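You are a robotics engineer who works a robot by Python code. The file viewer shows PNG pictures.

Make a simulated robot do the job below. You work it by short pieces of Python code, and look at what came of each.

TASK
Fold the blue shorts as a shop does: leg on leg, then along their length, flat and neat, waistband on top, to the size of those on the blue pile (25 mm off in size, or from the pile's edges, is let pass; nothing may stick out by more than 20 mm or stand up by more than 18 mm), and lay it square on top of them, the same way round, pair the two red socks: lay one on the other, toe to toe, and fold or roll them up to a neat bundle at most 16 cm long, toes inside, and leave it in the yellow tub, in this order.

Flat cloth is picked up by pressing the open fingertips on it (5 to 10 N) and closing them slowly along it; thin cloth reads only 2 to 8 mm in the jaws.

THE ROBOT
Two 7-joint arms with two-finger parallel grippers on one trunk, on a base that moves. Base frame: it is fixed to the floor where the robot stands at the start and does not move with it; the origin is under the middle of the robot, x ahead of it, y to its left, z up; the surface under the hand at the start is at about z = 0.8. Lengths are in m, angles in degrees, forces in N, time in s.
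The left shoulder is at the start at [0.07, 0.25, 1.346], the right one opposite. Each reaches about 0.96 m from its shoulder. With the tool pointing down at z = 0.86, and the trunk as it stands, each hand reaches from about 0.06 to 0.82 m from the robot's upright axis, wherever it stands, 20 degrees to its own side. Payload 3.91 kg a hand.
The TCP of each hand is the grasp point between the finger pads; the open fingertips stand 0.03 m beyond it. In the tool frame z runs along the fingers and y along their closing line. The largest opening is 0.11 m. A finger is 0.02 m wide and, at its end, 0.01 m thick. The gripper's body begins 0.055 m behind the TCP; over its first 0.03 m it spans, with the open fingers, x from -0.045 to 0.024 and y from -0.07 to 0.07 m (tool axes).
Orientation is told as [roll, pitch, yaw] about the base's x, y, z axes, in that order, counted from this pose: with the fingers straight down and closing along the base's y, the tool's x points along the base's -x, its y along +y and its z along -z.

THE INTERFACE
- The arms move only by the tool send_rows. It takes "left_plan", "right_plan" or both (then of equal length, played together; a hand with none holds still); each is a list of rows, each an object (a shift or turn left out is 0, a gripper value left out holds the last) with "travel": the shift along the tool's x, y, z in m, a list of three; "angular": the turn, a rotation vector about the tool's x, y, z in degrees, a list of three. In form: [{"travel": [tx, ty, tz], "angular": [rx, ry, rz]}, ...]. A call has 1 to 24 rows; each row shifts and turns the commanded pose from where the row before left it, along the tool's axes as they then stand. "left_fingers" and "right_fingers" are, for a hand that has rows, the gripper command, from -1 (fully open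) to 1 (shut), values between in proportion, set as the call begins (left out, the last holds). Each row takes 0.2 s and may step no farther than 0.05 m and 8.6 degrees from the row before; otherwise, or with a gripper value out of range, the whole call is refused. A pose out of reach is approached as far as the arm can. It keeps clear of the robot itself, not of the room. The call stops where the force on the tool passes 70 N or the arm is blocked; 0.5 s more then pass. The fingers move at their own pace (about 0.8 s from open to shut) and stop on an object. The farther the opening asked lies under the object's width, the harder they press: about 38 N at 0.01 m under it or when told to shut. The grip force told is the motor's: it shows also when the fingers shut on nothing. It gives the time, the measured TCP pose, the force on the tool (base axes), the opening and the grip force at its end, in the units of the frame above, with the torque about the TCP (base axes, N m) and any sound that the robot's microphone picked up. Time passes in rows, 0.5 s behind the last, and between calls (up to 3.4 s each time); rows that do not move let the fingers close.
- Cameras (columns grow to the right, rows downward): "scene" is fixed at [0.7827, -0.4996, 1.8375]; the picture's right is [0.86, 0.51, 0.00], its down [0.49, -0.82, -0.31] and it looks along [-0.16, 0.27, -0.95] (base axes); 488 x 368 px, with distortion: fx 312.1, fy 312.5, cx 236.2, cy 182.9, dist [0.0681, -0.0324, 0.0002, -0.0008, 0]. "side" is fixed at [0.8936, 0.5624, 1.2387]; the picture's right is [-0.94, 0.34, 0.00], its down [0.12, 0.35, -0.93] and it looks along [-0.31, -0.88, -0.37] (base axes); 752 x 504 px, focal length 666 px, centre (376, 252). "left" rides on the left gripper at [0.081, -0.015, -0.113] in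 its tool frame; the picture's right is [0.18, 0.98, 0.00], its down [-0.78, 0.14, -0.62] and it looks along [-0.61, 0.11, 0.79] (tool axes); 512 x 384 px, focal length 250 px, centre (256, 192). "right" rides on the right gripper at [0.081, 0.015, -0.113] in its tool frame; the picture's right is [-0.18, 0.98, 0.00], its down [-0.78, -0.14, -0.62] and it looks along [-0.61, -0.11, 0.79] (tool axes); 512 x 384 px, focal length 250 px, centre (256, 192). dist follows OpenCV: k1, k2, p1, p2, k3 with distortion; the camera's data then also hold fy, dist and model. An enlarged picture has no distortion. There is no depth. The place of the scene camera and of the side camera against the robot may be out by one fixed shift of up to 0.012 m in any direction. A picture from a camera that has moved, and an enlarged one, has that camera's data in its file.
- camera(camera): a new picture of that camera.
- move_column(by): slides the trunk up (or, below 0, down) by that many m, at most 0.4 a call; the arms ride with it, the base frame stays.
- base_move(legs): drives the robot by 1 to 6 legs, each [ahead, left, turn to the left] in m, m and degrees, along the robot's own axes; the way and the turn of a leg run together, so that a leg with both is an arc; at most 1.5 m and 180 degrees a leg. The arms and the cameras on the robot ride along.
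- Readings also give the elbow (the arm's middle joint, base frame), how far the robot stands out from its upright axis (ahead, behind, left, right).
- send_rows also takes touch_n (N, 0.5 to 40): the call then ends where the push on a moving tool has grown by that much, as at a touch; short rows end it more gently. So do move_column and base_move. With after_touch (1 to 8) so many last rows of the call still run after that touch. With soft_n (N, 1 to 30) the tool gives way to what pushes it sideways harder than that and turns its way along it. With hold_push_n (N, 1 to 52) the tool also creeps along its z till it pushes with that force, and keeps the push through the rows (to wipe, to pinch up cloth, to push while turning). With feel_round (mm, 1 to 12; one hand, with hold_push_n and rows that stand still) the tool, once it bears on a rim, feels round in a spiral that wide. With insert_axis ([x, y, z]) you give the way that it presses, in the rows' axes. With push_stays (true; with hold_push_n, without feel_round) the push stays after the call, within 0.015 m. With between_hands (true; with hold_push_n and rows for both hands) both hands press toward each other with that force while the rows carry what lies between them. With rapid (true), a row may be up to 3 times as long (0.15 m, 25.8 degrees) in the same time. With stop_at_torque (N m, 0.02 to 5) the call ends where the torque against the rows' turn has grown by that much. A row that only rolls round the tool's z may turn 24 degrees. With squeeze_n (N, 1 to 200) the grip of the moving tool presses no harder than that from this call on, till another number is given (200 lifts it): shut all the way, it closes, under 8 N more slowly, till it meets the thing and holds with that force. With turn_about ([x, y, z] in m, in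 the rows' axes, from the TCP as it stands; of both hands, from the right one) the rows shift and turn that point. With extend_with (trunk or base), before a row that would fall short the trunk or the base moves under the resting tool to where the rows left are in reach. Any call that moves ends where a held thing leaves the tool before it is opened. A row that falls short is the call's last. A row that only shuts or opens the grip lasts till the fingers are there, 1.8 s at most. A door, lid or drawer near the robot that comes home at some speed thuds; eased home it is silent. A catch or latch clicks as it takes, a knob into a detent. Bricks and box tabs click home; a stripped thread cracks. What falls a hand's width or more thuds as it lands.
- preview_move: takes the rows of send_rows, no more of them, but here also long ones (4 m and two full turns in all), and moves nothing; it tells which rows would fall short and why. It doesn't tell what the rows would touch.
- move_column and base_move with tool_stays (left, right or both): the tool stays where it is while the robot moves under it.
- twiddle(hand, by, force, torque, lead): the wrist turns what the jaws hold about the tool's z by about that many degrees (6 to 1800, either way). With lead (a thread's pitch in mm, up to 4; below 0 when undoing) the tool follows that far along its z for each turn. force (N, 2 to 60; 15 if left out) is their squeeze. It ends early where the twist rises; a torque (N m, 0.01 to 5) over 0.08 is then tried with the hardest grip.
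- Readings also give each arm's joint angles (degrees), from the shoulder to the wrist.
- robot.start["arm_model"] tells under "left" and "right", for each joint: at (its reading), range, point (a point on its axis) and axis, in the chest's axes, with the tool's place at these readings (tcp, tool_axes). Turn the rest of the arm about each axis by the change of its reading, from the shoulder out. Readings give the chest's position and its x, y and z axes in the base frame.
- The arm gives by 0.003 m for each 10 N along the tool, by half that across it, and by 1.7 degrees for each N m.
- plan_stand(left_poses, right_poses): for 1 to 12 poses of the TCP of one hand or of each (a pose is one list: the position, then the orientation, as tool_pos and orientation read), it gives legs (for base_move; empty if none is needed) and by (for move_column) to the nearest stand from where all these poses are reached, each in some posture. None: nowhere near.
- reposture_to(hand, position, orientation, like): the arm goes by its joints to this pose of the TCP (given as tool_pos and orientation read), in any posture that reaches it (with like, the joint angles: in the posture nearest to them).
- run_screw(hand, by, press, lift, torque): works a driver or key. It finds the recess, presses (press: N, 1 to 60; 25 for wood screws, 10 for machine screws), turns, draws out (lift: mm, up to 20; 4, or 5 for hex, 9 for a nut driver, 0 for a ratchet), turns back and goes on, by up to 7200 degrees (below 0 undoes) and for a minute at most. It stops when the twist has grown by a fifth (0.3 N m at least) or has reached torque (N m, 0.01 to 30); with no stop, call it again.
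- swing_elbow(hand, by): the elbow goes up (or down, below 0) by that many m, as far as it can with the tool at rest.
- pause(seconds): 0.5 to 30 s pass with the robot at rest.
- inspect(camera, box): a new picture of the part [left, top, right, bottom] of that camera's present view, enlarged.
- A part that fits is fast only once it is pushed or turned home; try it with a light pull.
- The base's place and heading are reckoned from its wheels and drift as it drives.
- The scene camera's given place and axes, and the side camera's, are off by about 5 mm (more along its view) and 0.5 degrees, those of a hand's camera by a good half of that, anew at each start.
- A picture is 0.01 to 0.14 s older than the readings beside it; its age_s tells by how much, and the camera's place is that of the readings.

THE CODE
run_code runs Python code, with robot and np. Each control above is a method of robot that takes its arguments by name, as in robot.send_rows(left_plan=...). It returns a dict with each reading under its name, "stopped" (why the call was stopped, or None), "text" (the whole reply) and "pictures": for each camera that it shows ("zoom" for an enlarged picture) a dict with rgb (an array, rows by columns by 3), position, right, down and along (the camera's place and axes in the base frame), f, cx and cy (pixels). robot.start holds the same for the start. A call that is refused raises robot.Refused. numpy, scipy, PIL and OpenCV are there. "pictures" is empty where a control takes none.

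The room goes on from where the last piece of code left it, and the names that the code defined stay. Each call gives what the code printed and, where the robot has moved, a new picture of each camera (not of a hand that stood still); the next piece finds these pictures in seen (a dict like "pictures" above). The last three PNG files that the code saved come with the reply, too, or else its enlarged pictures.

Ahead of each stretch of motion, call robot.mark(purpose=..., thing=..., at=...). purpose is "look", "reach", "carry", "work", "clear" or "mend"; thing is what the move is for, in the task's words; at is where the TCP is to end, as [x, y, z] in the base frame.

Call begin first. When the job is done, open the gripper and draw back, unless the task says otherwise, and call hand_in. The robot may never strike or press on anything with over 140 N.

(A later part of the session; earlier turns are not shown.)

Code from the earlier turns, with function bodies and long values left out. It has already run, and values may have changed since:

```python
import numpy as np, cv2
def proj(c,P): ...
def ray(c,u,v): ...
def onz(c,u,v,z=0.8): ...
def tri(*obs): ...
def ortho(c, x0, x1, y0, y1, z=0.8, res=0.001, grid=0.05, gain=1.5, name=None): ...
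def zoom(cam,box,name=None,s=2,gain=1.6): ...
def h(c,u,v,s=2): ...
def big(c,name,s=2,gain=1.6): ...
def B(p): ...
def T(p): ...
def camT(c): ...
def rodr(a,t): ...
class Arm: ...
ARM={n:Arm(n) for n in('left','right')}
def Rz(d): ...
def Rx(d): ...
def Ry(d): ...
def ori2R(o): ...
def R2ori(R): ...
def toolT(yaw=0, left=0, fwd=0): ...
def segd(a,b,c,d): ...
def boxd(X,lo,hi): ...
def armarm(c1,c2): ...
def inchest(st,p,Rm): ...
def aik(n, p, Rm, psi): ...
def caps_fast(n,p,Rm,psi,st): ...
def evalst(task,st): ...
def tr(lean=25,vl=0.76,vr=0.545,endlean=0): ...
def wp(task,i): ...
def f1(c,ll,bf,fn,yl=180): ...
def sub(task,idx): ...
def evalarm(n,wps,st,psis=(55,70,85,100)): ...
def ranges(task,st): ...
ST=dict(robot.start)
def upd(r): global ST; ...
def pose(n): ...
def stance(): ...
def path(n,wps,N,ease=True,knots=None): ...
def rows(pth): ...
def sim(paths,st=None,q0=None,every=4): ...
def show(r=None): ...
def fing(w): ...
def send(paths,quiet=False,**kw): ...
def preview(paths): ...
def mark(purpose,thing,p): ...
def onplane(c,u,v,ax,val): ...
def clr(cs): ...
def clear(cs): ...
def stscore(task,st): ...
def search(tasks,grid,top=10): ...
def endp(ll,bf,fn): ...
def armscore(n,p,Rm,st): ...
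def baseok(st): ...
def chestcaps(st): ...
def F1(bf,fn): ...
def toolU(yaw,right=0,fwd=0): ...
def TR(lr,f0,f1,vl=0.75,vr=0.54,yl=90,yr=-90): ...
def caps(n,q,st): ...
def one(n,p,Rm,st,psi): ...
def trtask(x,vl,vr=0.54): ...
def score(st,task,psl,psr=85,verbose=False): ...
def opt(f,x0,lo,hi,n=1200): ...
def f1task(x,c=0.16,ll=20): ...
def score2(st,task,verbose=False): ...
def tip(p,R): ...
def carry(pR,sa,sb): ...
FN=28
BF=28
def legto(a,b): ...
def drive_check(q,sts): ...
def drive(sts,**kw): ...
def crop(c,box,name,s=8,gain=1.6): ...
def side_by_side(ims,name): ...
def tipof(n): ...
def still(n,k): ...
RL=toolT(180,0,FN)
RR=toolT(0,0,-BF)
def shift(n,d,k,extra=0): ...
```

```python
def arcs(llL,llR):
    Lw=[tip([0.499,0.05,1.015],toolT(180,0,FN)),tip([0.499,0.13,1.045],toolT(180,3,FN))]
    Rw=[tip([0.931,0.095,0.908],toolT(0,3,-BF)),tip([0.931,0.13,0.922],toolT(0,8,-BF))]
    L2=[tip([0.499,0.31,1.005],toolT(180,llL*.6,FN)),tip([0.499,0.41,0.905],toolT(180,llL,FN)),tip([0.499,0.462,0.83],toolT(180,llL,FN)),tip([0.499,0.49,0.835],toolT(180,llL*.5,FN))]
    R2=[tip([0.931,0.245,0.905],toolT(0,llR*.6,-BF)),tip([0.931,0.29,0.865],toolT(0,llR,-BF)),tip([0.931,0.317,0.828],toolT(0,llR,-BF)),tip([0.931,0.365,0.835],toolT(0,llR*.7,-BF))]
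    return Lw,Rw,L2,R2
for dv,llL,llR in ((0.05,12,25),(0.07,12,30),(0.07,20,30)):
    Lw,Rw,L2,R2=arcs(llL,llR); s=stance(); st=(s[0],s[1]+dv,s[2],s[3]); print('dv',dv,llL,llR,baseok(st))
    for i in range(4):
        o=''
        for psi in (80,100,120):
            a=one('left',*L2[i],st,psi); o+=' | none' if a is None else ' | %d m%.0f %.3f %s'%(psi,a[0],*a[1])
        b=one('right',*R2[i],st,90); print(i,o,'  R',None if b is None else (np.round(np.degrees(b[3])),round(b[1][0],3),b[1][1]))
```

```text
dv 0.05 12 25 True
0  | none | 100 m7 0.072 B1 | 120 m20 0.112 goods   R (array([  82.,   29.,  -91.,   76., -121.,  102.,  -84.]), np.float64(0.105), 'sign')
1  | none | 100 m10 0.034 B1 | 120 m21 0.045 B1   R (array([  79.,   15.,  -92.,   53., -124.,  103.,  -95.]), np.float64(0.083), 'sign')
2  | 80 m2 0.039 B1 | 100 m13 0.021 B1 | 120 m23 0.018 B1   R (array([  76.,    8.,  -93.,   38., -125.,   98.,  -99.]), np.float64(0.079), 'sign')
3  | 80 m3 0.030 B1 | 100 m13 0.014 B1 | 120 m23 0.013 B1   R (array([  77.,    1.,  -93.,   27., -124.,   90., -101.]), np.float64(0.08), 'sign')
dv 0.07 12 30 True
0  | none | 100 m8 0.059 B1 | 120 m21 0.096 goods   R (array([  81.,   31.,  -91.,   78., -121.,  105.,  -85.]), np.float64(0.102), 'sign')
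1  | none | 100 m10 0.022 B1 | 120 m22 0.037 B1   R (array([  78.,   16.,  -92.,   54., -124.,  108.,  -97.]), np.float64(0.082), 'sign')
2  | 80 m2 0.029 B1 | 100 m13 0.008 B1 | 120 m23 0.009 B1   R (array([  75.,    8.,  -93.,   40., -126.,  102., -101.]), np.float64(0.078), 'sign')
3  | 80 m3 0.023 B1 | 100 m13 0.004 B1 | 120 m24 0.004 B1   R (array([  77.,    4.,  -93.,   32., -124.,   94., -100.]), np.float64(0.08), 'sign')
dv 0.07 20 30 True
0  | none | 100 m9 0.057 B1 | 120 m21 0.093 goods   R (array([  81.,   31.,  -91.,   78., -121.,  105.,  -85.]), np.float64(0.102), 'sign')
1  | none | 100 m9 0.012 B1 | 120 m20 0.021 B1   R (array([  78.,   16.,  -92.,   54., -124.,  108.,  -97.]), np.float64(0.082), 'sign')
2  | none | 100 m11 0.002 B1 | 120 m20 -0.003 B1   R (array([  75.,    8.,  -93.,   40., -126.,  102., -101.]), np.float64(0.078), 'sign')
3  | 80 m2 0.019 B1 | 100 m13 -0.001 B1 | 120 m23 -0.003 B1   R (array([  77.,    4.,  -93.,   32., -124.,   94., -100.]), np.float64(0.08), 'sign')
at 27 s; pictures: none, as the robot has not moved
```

```python
for dv,dz,llL,llR in ((0.03,-0.06,12,25),(0.04,-0.09,12,28),(0.04,-0.12,12,28),(0.02,-0.09,12,25)):
    Lw,Rw,L2,R2=arcs(llL,llR); s=stance(); st=(s[0],s[1]+dv,s[2],s[3]+dz); print('dv',dv,dz,llL,llR,baseok(st))
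    for i in range(4):
        o=''
        for psi in (90,105,120,135):
            a=one('left',*L2[i],st,psi); o+=' | none' if a is None else ' | %d m%.0f %.3f %s'%(psi,a[0],*a[1])
        b=one('right',*R2[i],st,100); print(i,o,'  R',None if b is None else (np.round(np.degrees(b[3])).tolist()))
```

```text
dv 0.03 -0.06 12 25 True
0  | none | 105 m5 0.092 B1 | 120 m14 0.138 goods | 135 m17 0.149 B1   R [93.0, 26.0, -102.0, 73.0, -110.0, 100.0, -84.0]
1  | none | 105 m8 0.047 B1 | 120 m16 0.053 B1 | 135 m11 0.064 B1   R [87.0, 12.0, -101.0, 50.0, -113.0, 103.0, -96.0]
2  | 90 m3 0.040 B1 | 105 m11 0.030 B1 | 120 m18 0.027 B1 | 135 m10 0.032 B1   R [84.0, 5.0, -102.0, 35.0, -114.0, 98.0, -101.0]
3  | 90 m4 0.032 B1 | 105 m11 0.023 B1 | 120 m19 0.021 B1 | 135 m10 0.027 B1   R [84.0, -3.0, -102.0, 20.0, -113.0, 90.0, -105.0]
dv 0.04 -0.09 12 28 True
0  | none | 105 m3 0.080 B1 | 120 m12 0.134 goods | 135 m18 0.149 B1   R [96.0, 27.0, -101.0, 74.0, -108.0, 103.0, -86.0]
1  | none | 105 m6 0.042 B1 | 120 m15 0.050 B1 | 135 m12 0.062 B1   R [89.0, 13.0, -101.0, 51.0, -112.0, 107.0, -98.0]
2  | none | 105 m9 0.027 B1 | 120 m17 0.023 B1 | 135 m10 0.029 B1   R [86.0, 6.0, -101.0, 38.0, -114.0, 103.0, -102.0]
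3  | none | 105 m10 0.021 B1 | 120 m17 0.017 B1 | 135 m11 0.024 B1   R [86.0, 0.0, -101.0, 27.0, -113.0, 95.0, -104.0]
dv 0.04 -0.12 12 28 True
0  | none | none | 120 m10 0.131 B1 | 135 m17 0.149 B1   R [98.0, 27.0, -101.0, 74.0, -107.0, 105.0, -87.0]
1  | none | 105 m4 0.043 B1 | 120 m12 0.052 B1 | 135 m13 0.063 B1   R [92.0, 14.0, -101.0, 52.0, -111.0, 109.0, -99.0]
2  | none | 105 m7 0.029 B1 | 120 m15 0.026 B1 | 135 m11 0.030 B1   R [88.0, 7.0, -101.0, 40.0, -113.0, 105.0, -103.0]
3  | none | 105 m7 0.024 B1 | 120 m15 0.019 B1 | 135 m11 0.025 B1   R [89.0, 1.0, -101.0, 29.0, -112.0, 97.0, -104.0]
dv 0.02 -0.09 12 25 True
0  | none | 105 m2 0.097 B1 | 120 m11 0.145 B1 | 135 m17 0.149 B1   R [96.0, 25.0, -101.0, 71.0, -108.0, 102.0, -86.0]
1  | none | 105 m5 0.051 B1 | 120 m13 0.057 B1 | 135 m12 0.068 B1   R [89.0, 11.0, -101.0, 47.0, -112.0, 104.0, -98.0]
2  | none | 105 m8 0.036 B1 | 120 m16 0.032 B1 | 135 m10 0.037 B1   R [86.0, 3.0, -101.0, 33.0, -114.0, 100.0, -103.0]
3  | none | 105 m9 0.029 B1 | 120 m16 0.026 B1 | 135 m11 0.032 B1   R [85.0, -8.0, -101.0, 10.0, -112.0, 90.0, -110.0]
at 27 s; pictures: none, as the robot has not moved
```

```python
Lw,Rw,L2,R2=arcs(10,28)
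pl=path('left',Lw,10); pr=path('right',Rw,10)
sim({'left':pl,'right':pr},every=5)
mark('work','blue shorts',[0.515,0.455,0.857])
r=send({'left':pl,'right':pr})
b=T([*ST['robot x, y, heading'][:2],0]); r=drive([(b[0],b[1]+0.035,stance()[2])])
```

```text
0 | l e0.000 el[0.42 0.27 1.18] shelf 0.20 q[  89   -8 -100  108  -69   95   62] | r e0.000 el[ 0.92 -0.31  1.1 ] shelf 0.09 q[  68   56  -82  109 -131   94  -72] aa 0.13
 5 | l e0.000 el[0.36 0.31 1.23] shelf 0.16 q[ 95   2 -93 109 -63 102  54] | r e0.000 el[ 0.92 -0.26  1.11] shelf 0.09 q[  72   50  -81  104 -128   99  -75] aa 0.12
10 | l e0.000 el[0.3  0.35 1.24] shelf 0.13 q[ 97  13 -90 104 -63 110  40] | r e0.000 el[ 0.91 -0.2   1.12] shelf 0.10 q[  76   42  -82   94 -126  104  -80] aa 0.12
t 30.0 stance [ 0.287 -0.207 53.9    1.19 ]
left [0.5132 0.1307 1.0716] ori [  3.2 -27.8 178.2] F [1.1, -0.4, -0.9] w 0.0035 g 27.7 elbow [0.294 0.339 1.299] [106.5, 12.0, -99.5, 105.3, -57.4, 101.1, 36.1]
right [0.9171 0.1328 0.9485] ori [ -8.8 -27.7   4.2] F [-0.7, 0.4, -0.5] w 0.0077 g 28.8 elbow [ 0.909 -0.208  1.12 ] [76.2, 42.5, -81.3, 95.6, -125.8, 104.4, -79.1]
legs [[0.028, 0.021, 0.0]]
t 31.5 stance [ 0.286 -0.172 54.     1.19 ]
left [0.5131 0.166  1.0715] ori [  3.3 -27.8 178.3] F [1.0, -0.1, -1.0] w 0.0035 g 28.2 elbow [0.293 0.373 1.299] [106.5, 12.0, -99.4, 105.3, -57.4, 101.2, 36.1]
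right [0.9162 0.1688 0.9486] ori [ -9.3 -27.8   4.4] F [-1.1, 0.1, -0.2] w 0.0077 g 29.2 elbow [ 0.909 -0.172  1.12 ] [76.4, 42.2, -81.5, 95.5, -125.9, 104.8, -79.1]
at 32 s; pictures: scene, right, left, side
```

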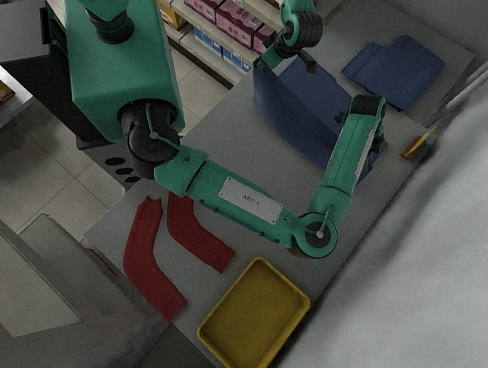

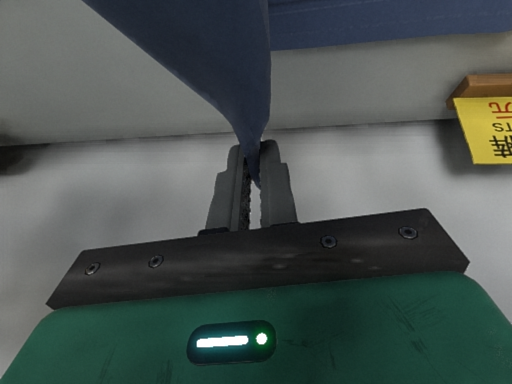

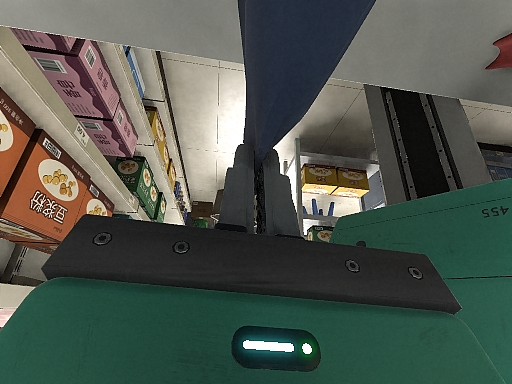

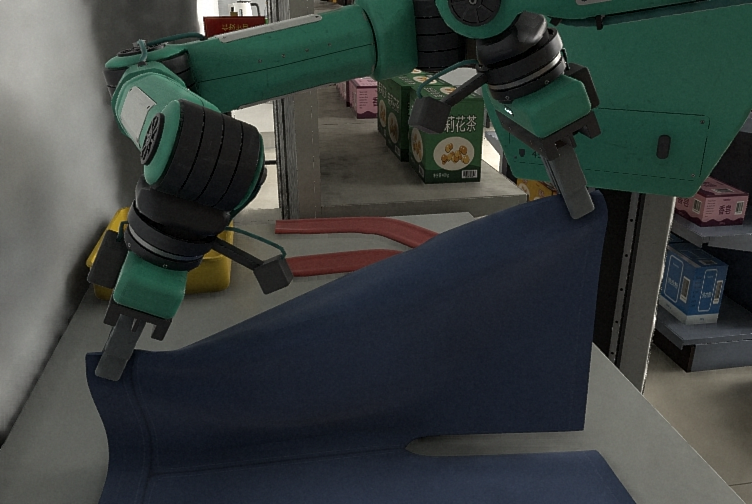

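```python
pl=path('left',L2[:2],13); pr=path('right',R2[:2],13)
sim({'left':pl,'right':pr},every=4)
r=send({'left':pl,'right':pr})
def armclr():
    for n in ARM: print(n,clr(caps(n,np.radians(ST[n+'_joint angles']),stance())))
armclr()
```

```text
0 | l e0.000 el[0.3  0.37 1.3 ] shelf 0.14 q[ 106   12 -100  104  -58  101   35] | r e0.000 el[ 0.91 -0.17  1.12] shelf 0.10 q[  76   42  -82   94 -126  104  -80] aa 0.11
 4 | l e0.000 el[0.26 0.39 1.28] shelf 0.11 q[ 104   18 -102   98  -62  105   24] | r e0.000 el[ 0.89 -0.12  1.12] shelf 0.12 q[  77   34  -83   84 -126  106  -83] aa 0.12
 8 | l e0.000 el[0.24 0.41 1.25] shelf 0.09 q[ 100   21 -105   87  -69  105    9] | r e0.000 el[ 0.86 -0.05  1.12] shelf 0.10 q[  78   24  -86   68 -126  106  -90] aa 0.12
12 | l e0.000 el[0.25 0.41 1.2 ] shelf 0.05 q[  93   20 -108   75  -74  103   -4] | r e0.000 el[0.8  0.01 1.11] shelf 0.08 q[  78   12  -90   46 -127  105  -99] aa 0.13
13 | l e0.000 el[0.25 0.41 1.2 ] shelf 0.05 q[  92   20 -109   73  -75  102   -5] | r e0.000 el[0.8  0.02 1.11] shelf 0.08 q[  77   10  -90   44 -127  105 -100] aa 0.13
t 37.6 stance [ 0.286 -0.17  54.     1.189]
left [0.5131 0.4158 0.9308] ori [ 11.3 -27.7 174.9] F [1.5, -1.4, -0.3] w 0.0035 g 27.3 elbow [0.248 0.407 1.213] [94.7, 20.2, -112.1, 74.5, -72.1, 100.2, -5.0]
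right [0.916  0.3028 0.8891] ori [-30.8 -24.7  13.9] F [-1.3, 1.1, -0.7] w 0.0064 g 32.5 elbow [0.802 0.013 1.107] [78.1, 11.4, -90.1, 46.5, -126.4, 105.5, -98.7]
left (np.float64(0.04723553389495642), 'B1')
right (np.float64(0.08739026224674046), 'sign')
at 38 s; pictures: scene, right, left, side
```

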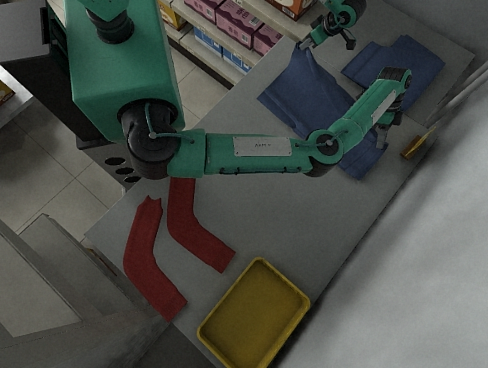

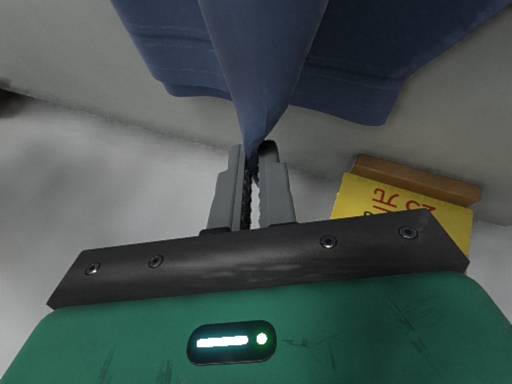

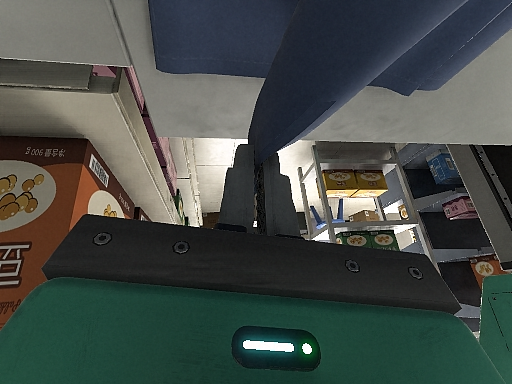

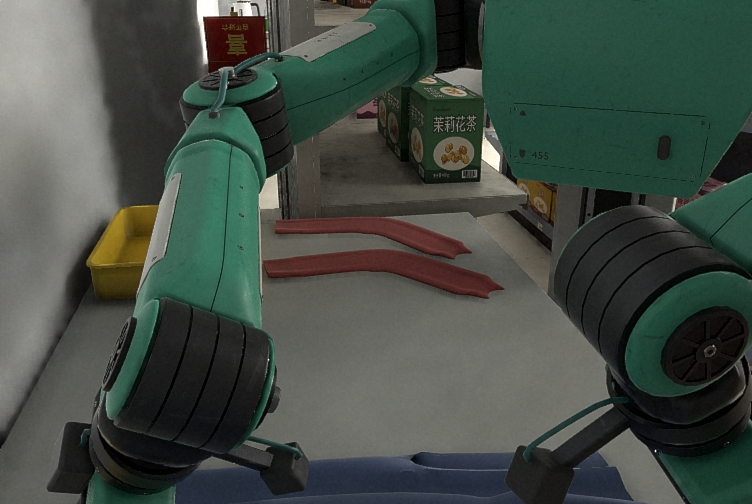

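```python
Lc,Rc_=camT(seen['left']),camT(seen['right'])
print('low hem corner',onz(Lc,156,70,0.805),onz(Lc,156,70,0.81),'low waist corner',onz(Rc_,385,124,0.81),onz(Rc_,385,124,0.805))
print('tips',tipof('left'),tipof('right'))
z1=zoom('scene',[250,30,410,190],'z1.png',2,2); z2=zoom('left',[130,0,450,170],'z2.png',2,1.8); z3=zoom('right',[100,0,420,200],'z3.png',2,1.8)
```

```text
low hem corner [0.4712 0.4837 0.805 ] [0.4757 0.4825 0.81  ] low waist corner [0.9392 0.3606 0.81  ] [0.9451 0.3612 0.805 ]
tips [0.499  0.4112 0.9048] [0.9302 0.2905 0.8657]
at 38 s; pictures: z1.png, z2.png, z3.png
```

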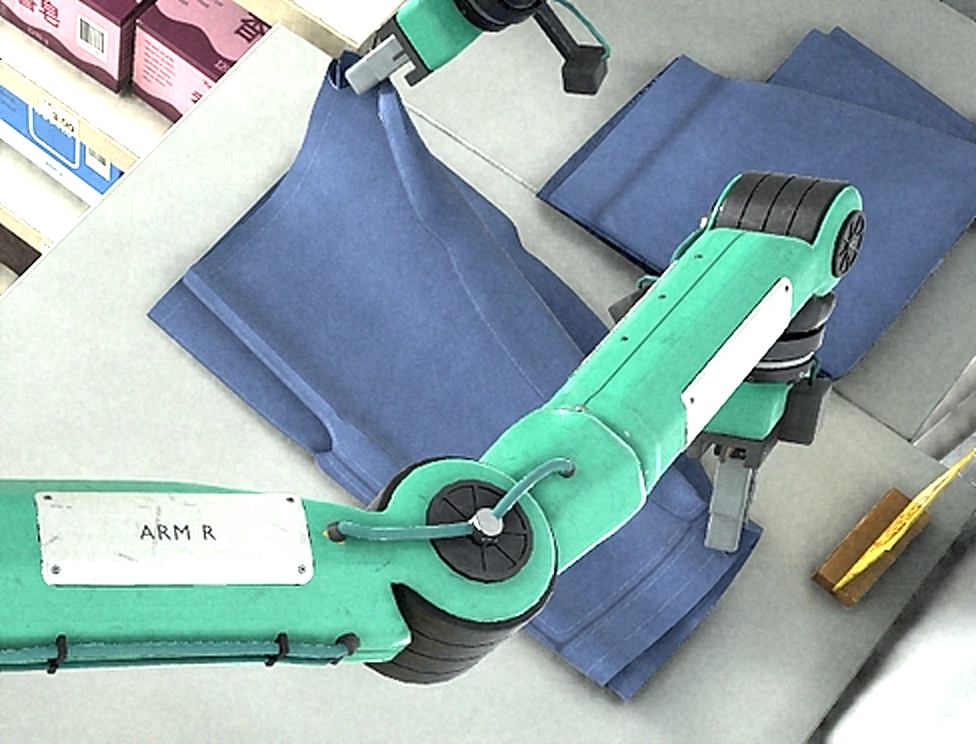

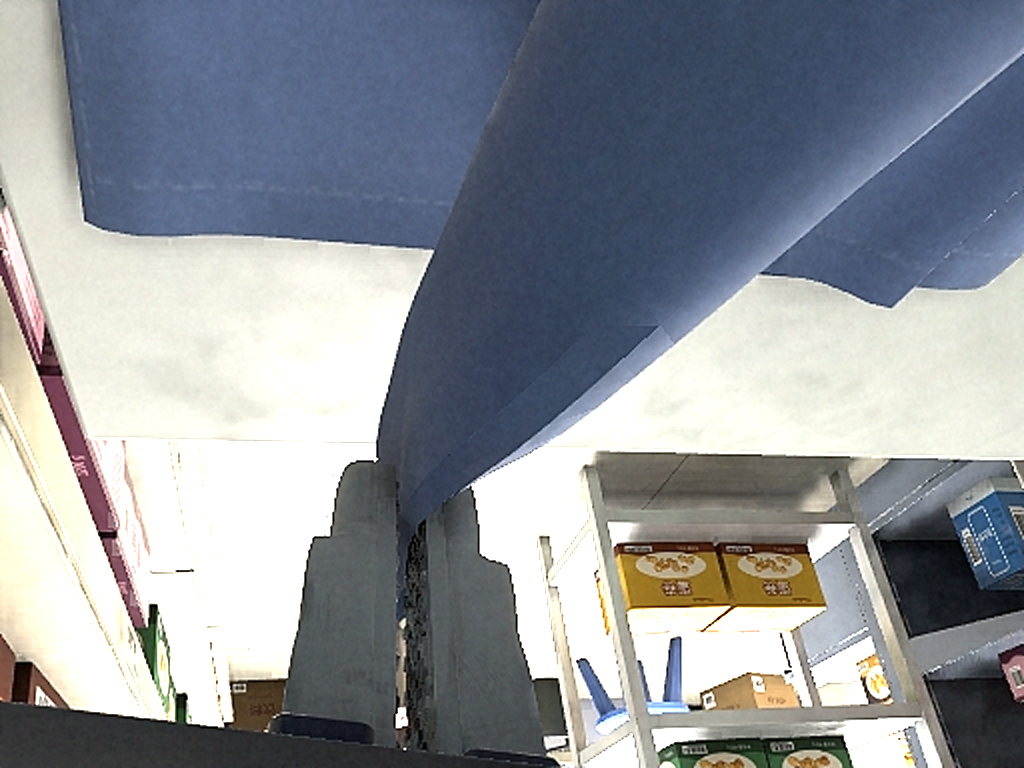

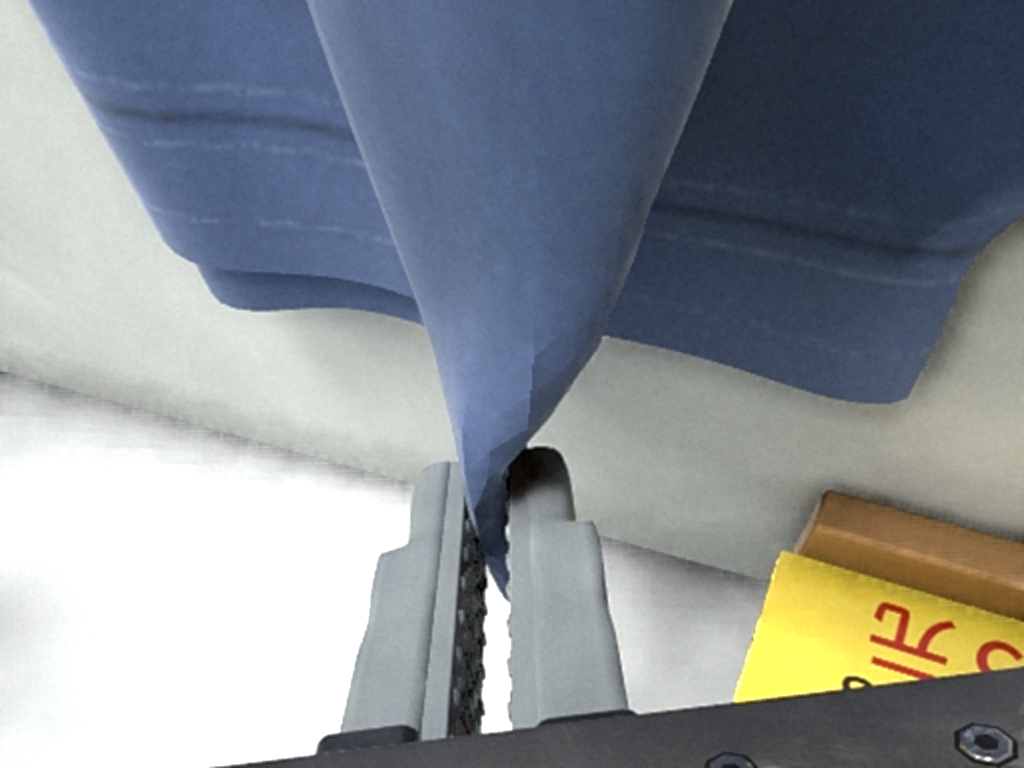

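```python
Z2=camT(z2)
print('top inner',onz(Z2,446,153,0.81),onz(Z2,446,153,0.805),'low inner',onz(Z2,492,144,0.805),onz(camT(z1),186/2,275/2,0.81),onz(camT(z1),148/2,314/2,0.803))
print(tri((Z2,446,153),(camT(z1),93,137.5)))
ortho(camT(z1),0.42,1.02,0.1,0.6,z=0.808,res=0.0007,name='o.png',gain=1.8);
z4=zoom('side',[150,400,650,504],'z4.png',1.5,1.8)
```

```text
top inner [0.4644 0.2351 0.81  ] [0.4596 0.2293 0.805 ] low inner [0.4695 0.2026 0.805 ] [0.4757 0.2539 0.81  ] [0.4729 0.2093 0.803 ]
(array([0.4778, 0.2484, 0.8211]), [0.002049492394015534, 0.002049492394015524])
at 38 s; pictures: o.png, z4.png
```

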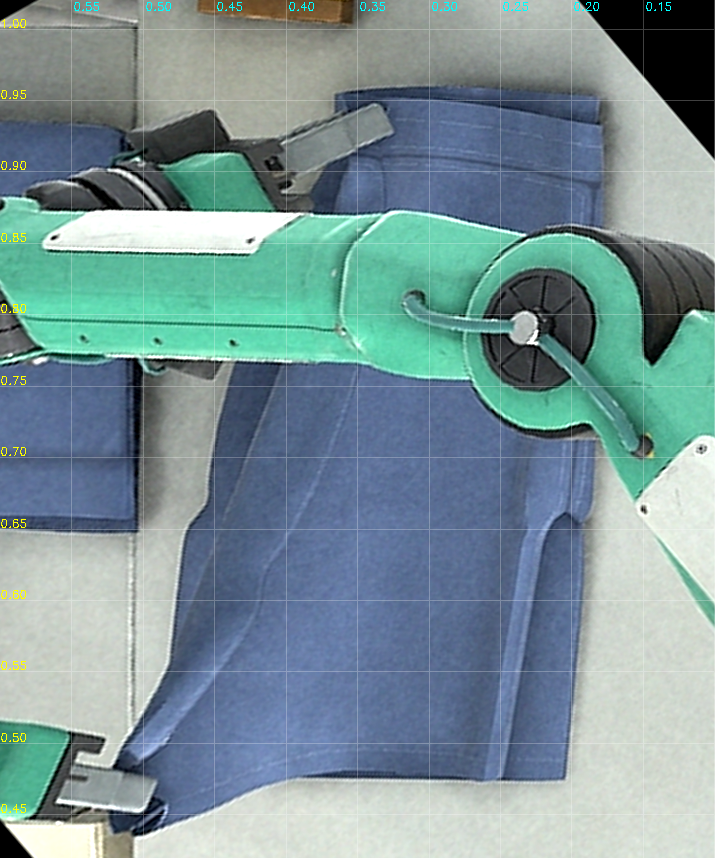

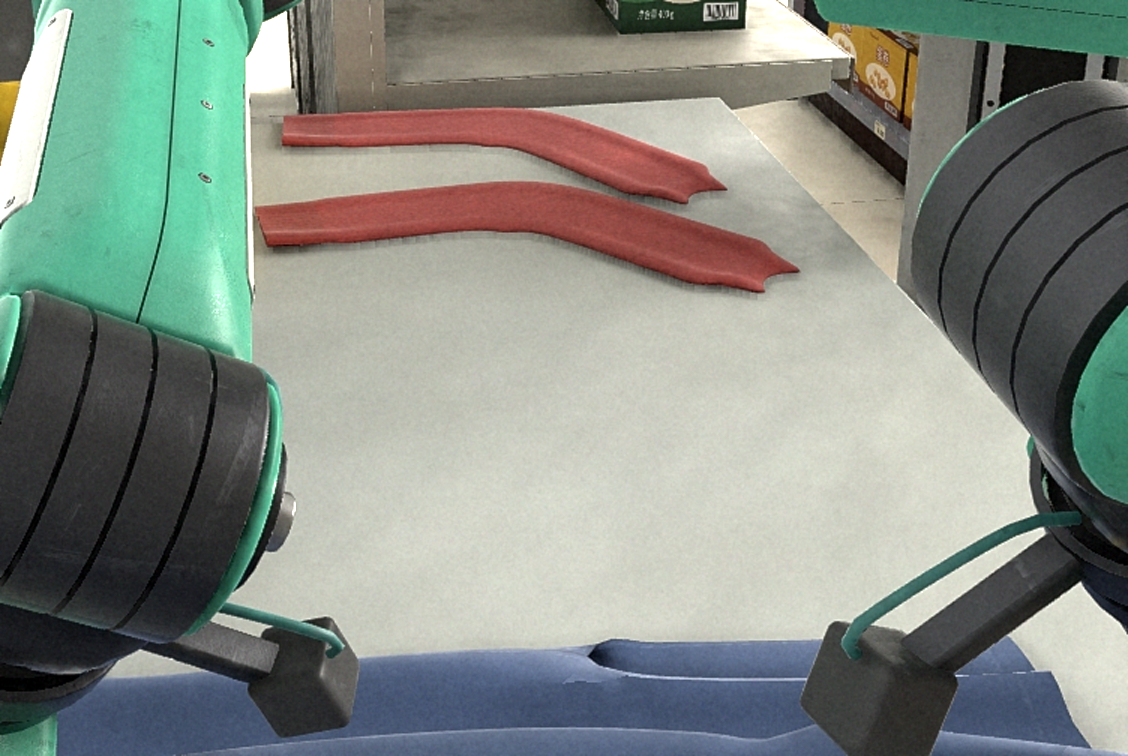

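```python
mark('mend','blue shorts',[0.515,0.195,1.10])
pl=path('left',[tip([0.50,0.30,1.0],toolT(180,6,FN)),tip([0.501,0.192,1.075],toolT(180,4,FN))],13)
pr=path('right',[tip([0.931,0.235,0.90],toolT(0,20,-BF)),tip([0.931,0.178,0.94],toolT(0,14,-BF))],13)
sim({'left':pl,'right':pr},every=13)
r=send({'left':pl,'right':pr})
z1=zoom('scene',[250,30,410,190],'z1.png',2,1.8)
```

```text
0 | l e0.000 el[0.25 0.41 1.21] shelf 0.05 q[  94   19 -112   73  -72  100   -6] | r e0.000 el[0.8  0.02 1.11] shelf 0.08 q[  78   11  -90   45 -126  105  -99] aa 0.13
13 | l e0.000 el[0.28 0.37 1.32] shelf 0.13 q[ 110   13 -101  101  -54  103   30] | r e0.000 el[ 0.9  -0.14  1.13] shelf 0.11 q[  79   38  -83   89 -123  109  -83] aa 0.12
t 41.0 stance [ 0.286 -0.172 54.     1.19 ]
left [0.5142 0.1919 1.1019] ori [  4.5 -27.7 177.7] F [1.6, 0.1, -0.8] w 0.0035 g 27.6 elbow [0.275 0.371 1.327] [111.0, 14.0, -101.0, 102.5, -54.0, 102.4, 30.3]
right [0.9172 0.1846 0.9654] ori [-16.1 -27.    7.4] F [-1.3, 0.8, -0.4] w 0.0064 g 32.0 elbow [ 0.904 -0.138  1.16 ] [84.7, 38.1, -90.8, 89.5, -118.5, 105.8, -80.5]
at 41 s; pictures: scene, right, left, side, z1.png
```

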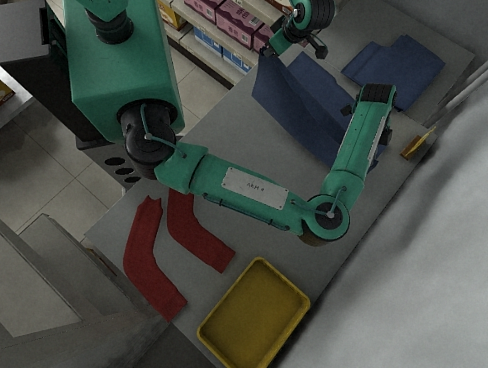

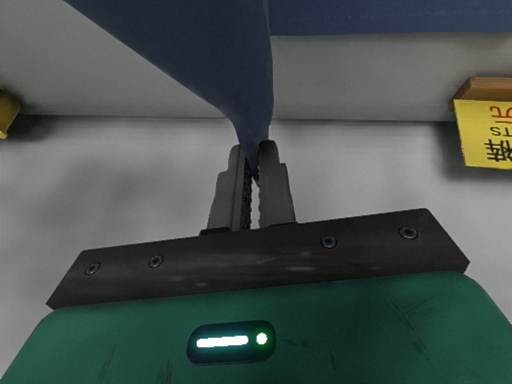

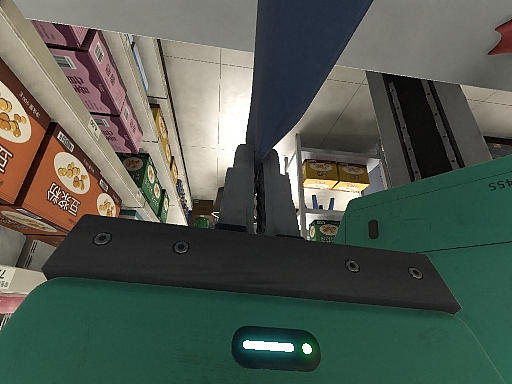

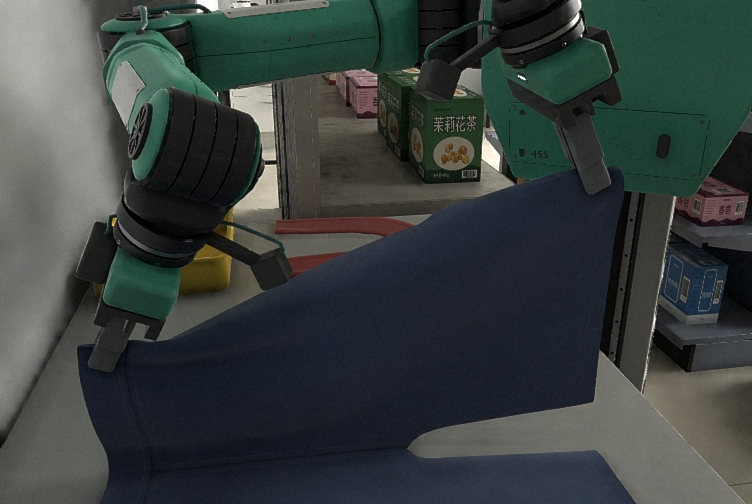

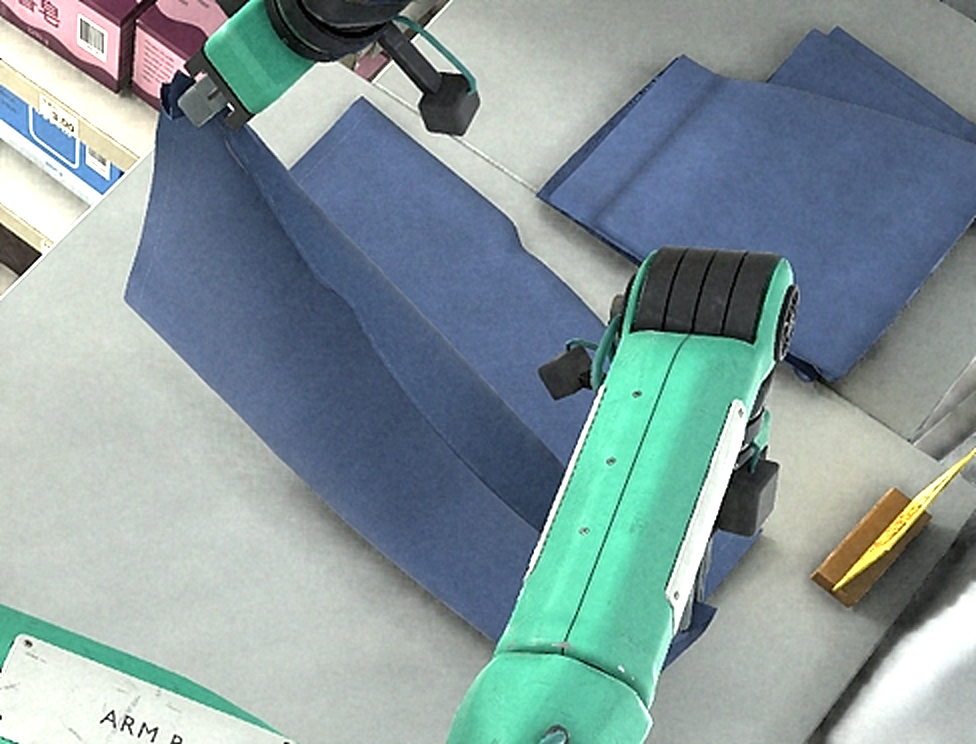

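```python
Z1=camT(z1); S=camT(seen['side'])
print('hanging inner',tri((Z1,62,150),(S,594,402)))
print('low inner (side)',onz(S,600,451,0.806),'crotch',onz(S,408,446,0.806),'low outer hem',onz(Z1,180,48,0.806))
print('top outer corner',tri((Z1,90,35),(S,615,168)),tipof('left'))
```

```text
hanging inner (array([0.4687, 0.1815, 0.8485]), [0.0010169448428261538, 0.0010169448428261289])
low inner (side) [0.4697 0.2051 0.806 ] crotch [0.6579 0.1645 0.806 ] low outer hem [0.475 0.492 0.806]
top outer corner (array([0.4877, 0.1948, 1.0962]), [0.0016703940332098684, 0.0016703940332099506]) [0.5003 0.1901 1.0754]
at 41 s; pictures: none, as the robot has not moved
```

```python
mark('work','blue shorts',[0.515,0.434,0.85])
pl=path('left',[tip([0.501,0.212,1.036],toolT(180,6,FN)),tip([0.502,0.32,0.93],toolT(180,12,FN)),tip([0.502,0.426,0.826],toolT(180,18,FN))],20,knots=[0,0.14,0.57,1])
pr=path('right',[tip([0.931,0.194,0.932],toolT(0,16,-BF)),tip([0.931,0.25,0.879],toolT(0,22,-BF)),tip([0.931,0.305,0.826],toolT(0,28,-BF))],20,knots=[0,0.14,0.57,1])
sim({'left':pl,'right':pr},every=10)
r=send({'left':pl,'right':pr}); armclr()
z1=zoom('scene',[250,30,410,190]); ortho(camT(z1),0.42,1.02,0.1,0.6,z=0.808,res=0.0007,name='o.png',gain=1.8);
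```

```text
0 | l e0.000 el[0.28 0.37 1.33] shelf 0.13 q[ 110   14 -101  102  -54  103   30] | r e0.000 el[ 0.9  -0.14  1.16] shelf 0.11 q[  84   38  -91   88 -119  105  -81] aa 0.12
10 | l e0.000 el[0.25 0.4  1.24] shelf 0.08 q[  98   19 -109   89  -66   99   10] | r e0.000 el[ 0.86 -0.05  1.14] shelf 0.09 q[  81   24  -94   68 -120  103  -88] aa 0.11
20 | l e0.000 el[0.27 0.4  1.15] shelf 0.04 q[  85   16 -113   59  -71   99  -18] | r e0.000 el[0.76 0.05 1.1 ] shelf 0.08 q[  77    4  -98   32 -121   97 -102] aa 0.13
t 46.3 stance [ 0.286 -0.17  54.     1.19 ]
left [0.5155 0.4345 0.8511] ori [ 20.1 -26.7 170.8] F [0.9, -0.9, 0.0] w 0.0035 g 27.8 elbow [0.268 0.398 1.152] [85.5, 17.0, -111.8, 61.0, -72.0, 98.9, -16.3]
right [0.9168 0.3175 0.8494] ori [-30.7 -24.5  14. ] F [-1.1, 0.6, -0.5] w 0.0064 g 32.2 elbow [0.771 0.038 1.101] [77.5, 5.7, -98.0, 35.4, -120.7, 97.9, -100.5]
left (np.float64(0.0338445984253017), 'B1')
right (np.float64(0.08195173534610116), 'sign')
at 46 s; pictures: scene, right, left, side, o.png
```

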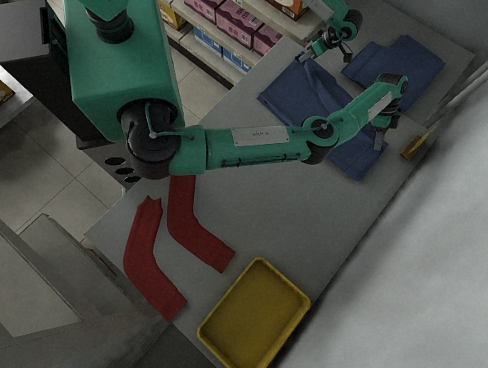

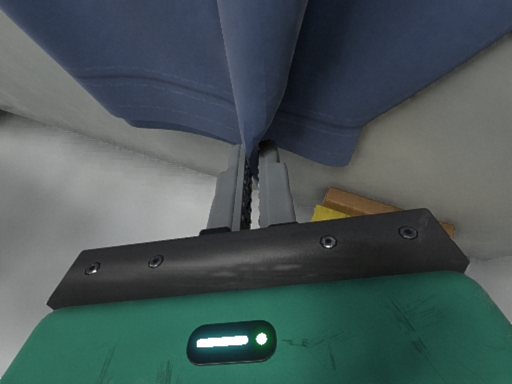

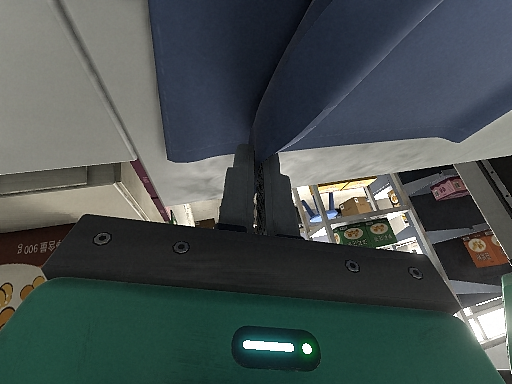

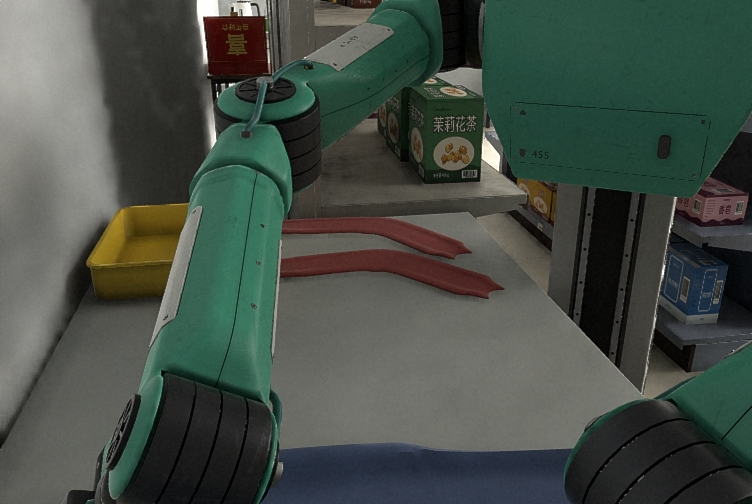

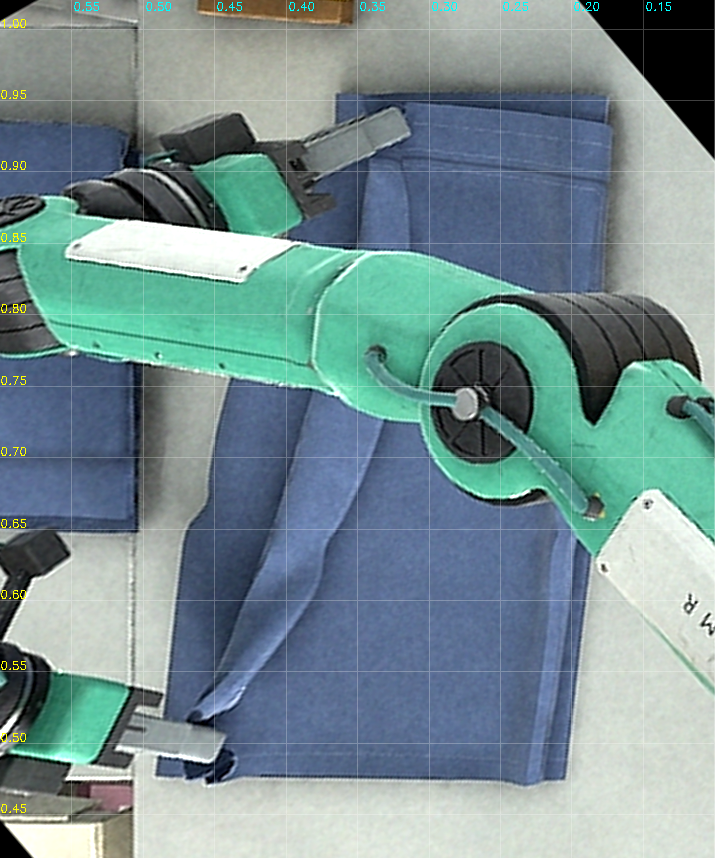

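```python
mark('work','blue shorts',[0.515,0.485,0.855])
pl=path('left',[tip([0.502,0.434,0.829],toolT(180,14,FN)),tip([0.502,0.485,0.826],toolT(180,3,FN))],11,ease=False,knots=[0,0.4,1])
pr=path('right',[tip([0.931,0.316,0.831],toolT(0,23,-BF)),tip([0.931,0.372,0.827],toolT(0,8,-BF))],11,ease=False,knots=[0,0.4,1])
sim({'left':pl,'right':pr},every=6)
r=send({'left':pl,'right':pr},left_fingers=fing(0.05),right_fingers=fing(0.05)); armclr()
z1=zoom('scene',[250,30,410,190]); ortho(camT(z1),0.42,1.02,0.1,0.6,z=0.808,res=0.0007,name='o.png',gain=1.8);
```

```text
0 | l e0.000 el[0.27 0.4  1.15] shelf 0.04 q[  85   16 -112   59  -72   99  -17] | r e0.000 el[0.76 0.04 1.1 ] shelf 0.08 q[  77    5  -98   33 -121   97 -102] aa 0.13
 6 | l e0.000 el[0.27 0.4  1.16] shelf 0.04 q[  87   16 -114   62  -76   97  -14] | r e0.000 el[0.78 0.03 1.1 ] shelf 0.08 q[  78    8  -96   38 -121   93  -96] aa 0.12
11 | l e0.000 el[0.28 0.4  1.16] shelf 0.03 q[  87   15 -116   58  -81   94  -13] | r e0.000 el[0.77 0.04 1.1 ] shelf 0.08 q[  77    5  -94   34 -122   83  -93] aa 0.12
t 49.0 stance [ 0.285 -0.17  54.     1.19 ]
left [0.516  0.4865 0.8521] ori [  3.6 -27.8 178.5] F [0.4, 0.0, 0.0] w 0.0506 g 0.0 elbow [0.275 0.398 1.171] [88.5, 16.0, -117.0, 59.8, -80.0, 93.4, -12.7]
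right [0.9168 0.3756 0.8529] ori [ -9.3 -27.8   4.2] F [0.1, -0.1, 0.0] w 0.0499 g 0.2 elbow [0.773 0.038 1.106] [78.0, 5.9, -94.1, 36.0, -121.9, 83.5, -92.0]
left (np.float64(0.025350552350624764), 'B1')
right (np.float64(0.08320215514625508), 'sign')
at 49 s; pictures: scene, right, left, side, o.png
```

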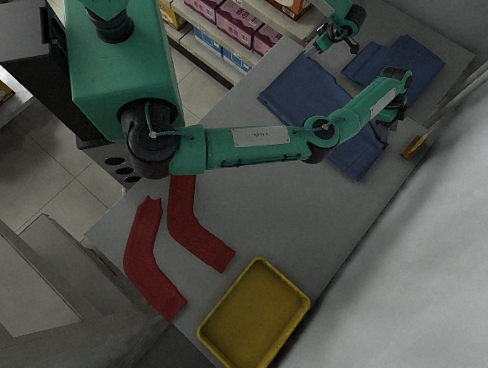

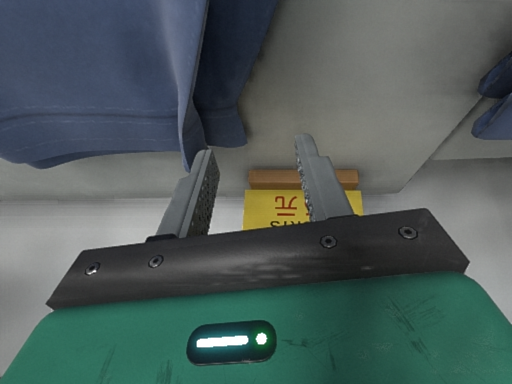

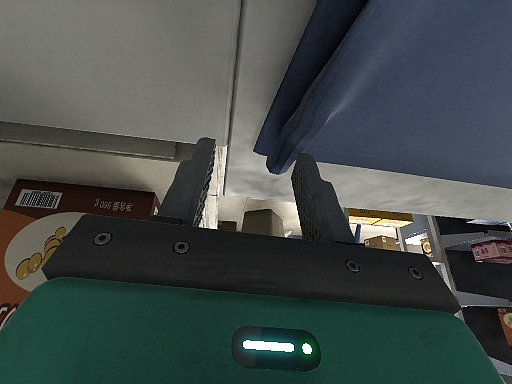

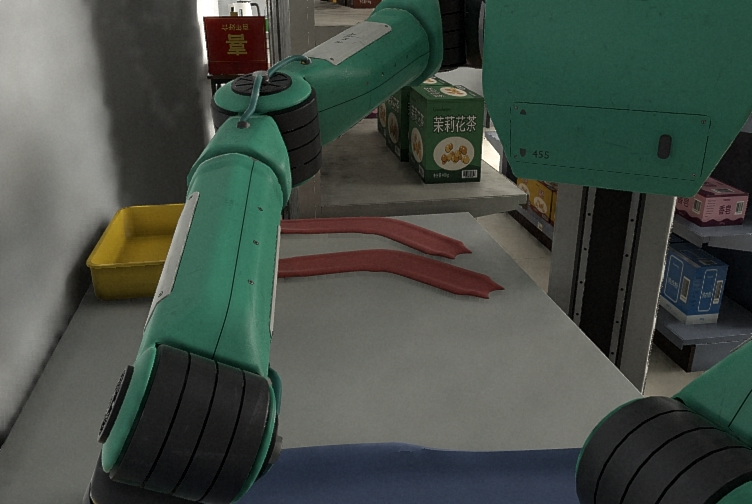

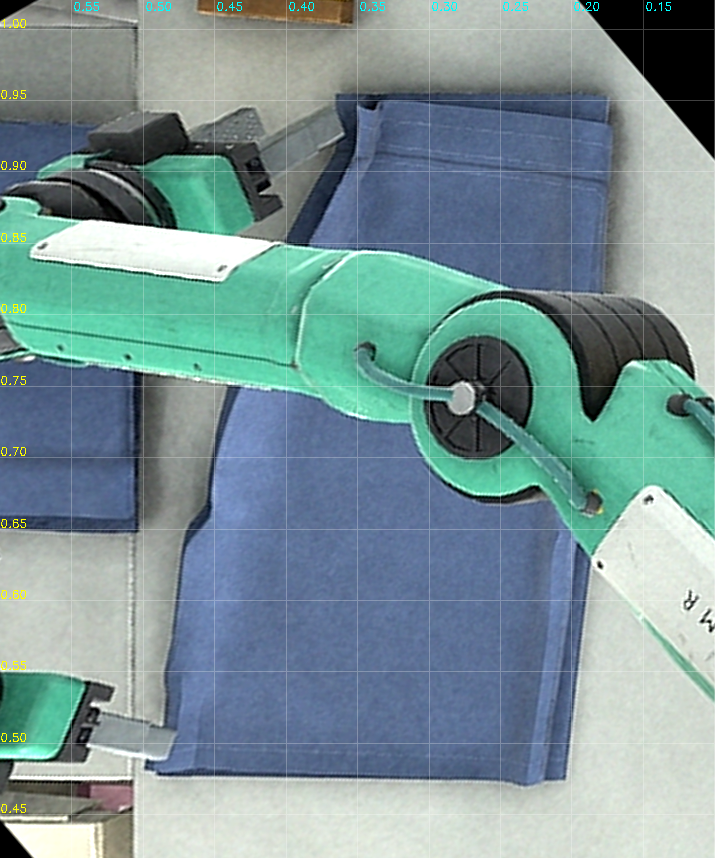

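```python
mark('clear','blue shorts',[0.56,0.42,0.93])
pl=path('left',[tip([0.51,0.482,0.865],toolT(180,0,FN)),tip([0.56,0.41,0.91],toolT(195,-5,22))],9)
pr=path('right',[tip([0.931,0.376,0.862],toolT(0,3,-BF)),tip([0.925,0.33,0.91],toolT(-10,-6,-24))],9)
sim({'left':pl,'right':pr},every=3)
r=send({'left':pl,'right':pr}); armclr()
z1=zoom('scene',[250,30,410,190]); ortho(camT(z1),0.42,1.02,0.1,0.6,z=0.808,res=0.0007,name='o.png',gain=1.8);
```

```text
0 | l e0.000 el[0.28 0.4  1.17] shelf 0.03 q[  88   15 -117   58  -80   94  -13] | r e0.000 el[0.77 0.04 1.1 ] shelf 0.08 q[  77    5  -94   34 -122   83  -93] aa 0.13
 3 | l e0.000 el[0.28 0.4  1.2 ] shelf 0.03 q[  92   15 -117   62  -80   95   -9] | r e0.000 el[0.8  0.02 1.12] shelf 0.09 q[  80   11  -93   45 -122   83  -88] aa 0.12
 6 | l e0.000 el[0.28 0.4  1.22] shelf 0.06 q[  96   15 -115   69  -80   94    6] | r e0.000 el[ 0.84 -0.02  1.14] shelf 0.10 q[  82   19  -89   58 -121   84  -77] aa 0.10
 9 | l e0.000 el[0.29 0.39 1.23] shelf 0.08 q[  97   13 -115   74  -80   93   19] | r e0.000 el[ 0.87 -0.06  1.14] shelf 0.11 q[  81   26  -88   69 -121   84  -69] aa 0.08
t 52.0 stance [ 0.286 -0.171 54.     1.19 ]
left [0.5712 0.4067 0.9373] ori [ -11.   -19.8 -162.4] F [0.2, 0.0, 0.1] w 0.0506 g 0.0 elbow [0.287 0.391 1.233] [97.5, 14.0, -113.8, 75.4, -80.3, 93.1, 19.9]
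right [0.9133 0.3274 0.9372] ori [ 10.6 -22.5 -13.4] F [0.0, 0.8, -0.2] w 0.0499 g 0.0 elbow [ 0.866 -0.062  1.135] [81.3, 25.8, -86.4, 70.3, -122.3, 85.4, -68.7]
left (np.float64(0.08195885060762995), 'B1')
right (np.float64(0.11698232067684888), 'sign')
at 52 s; pictures: scene, right, left, side, o.png
```

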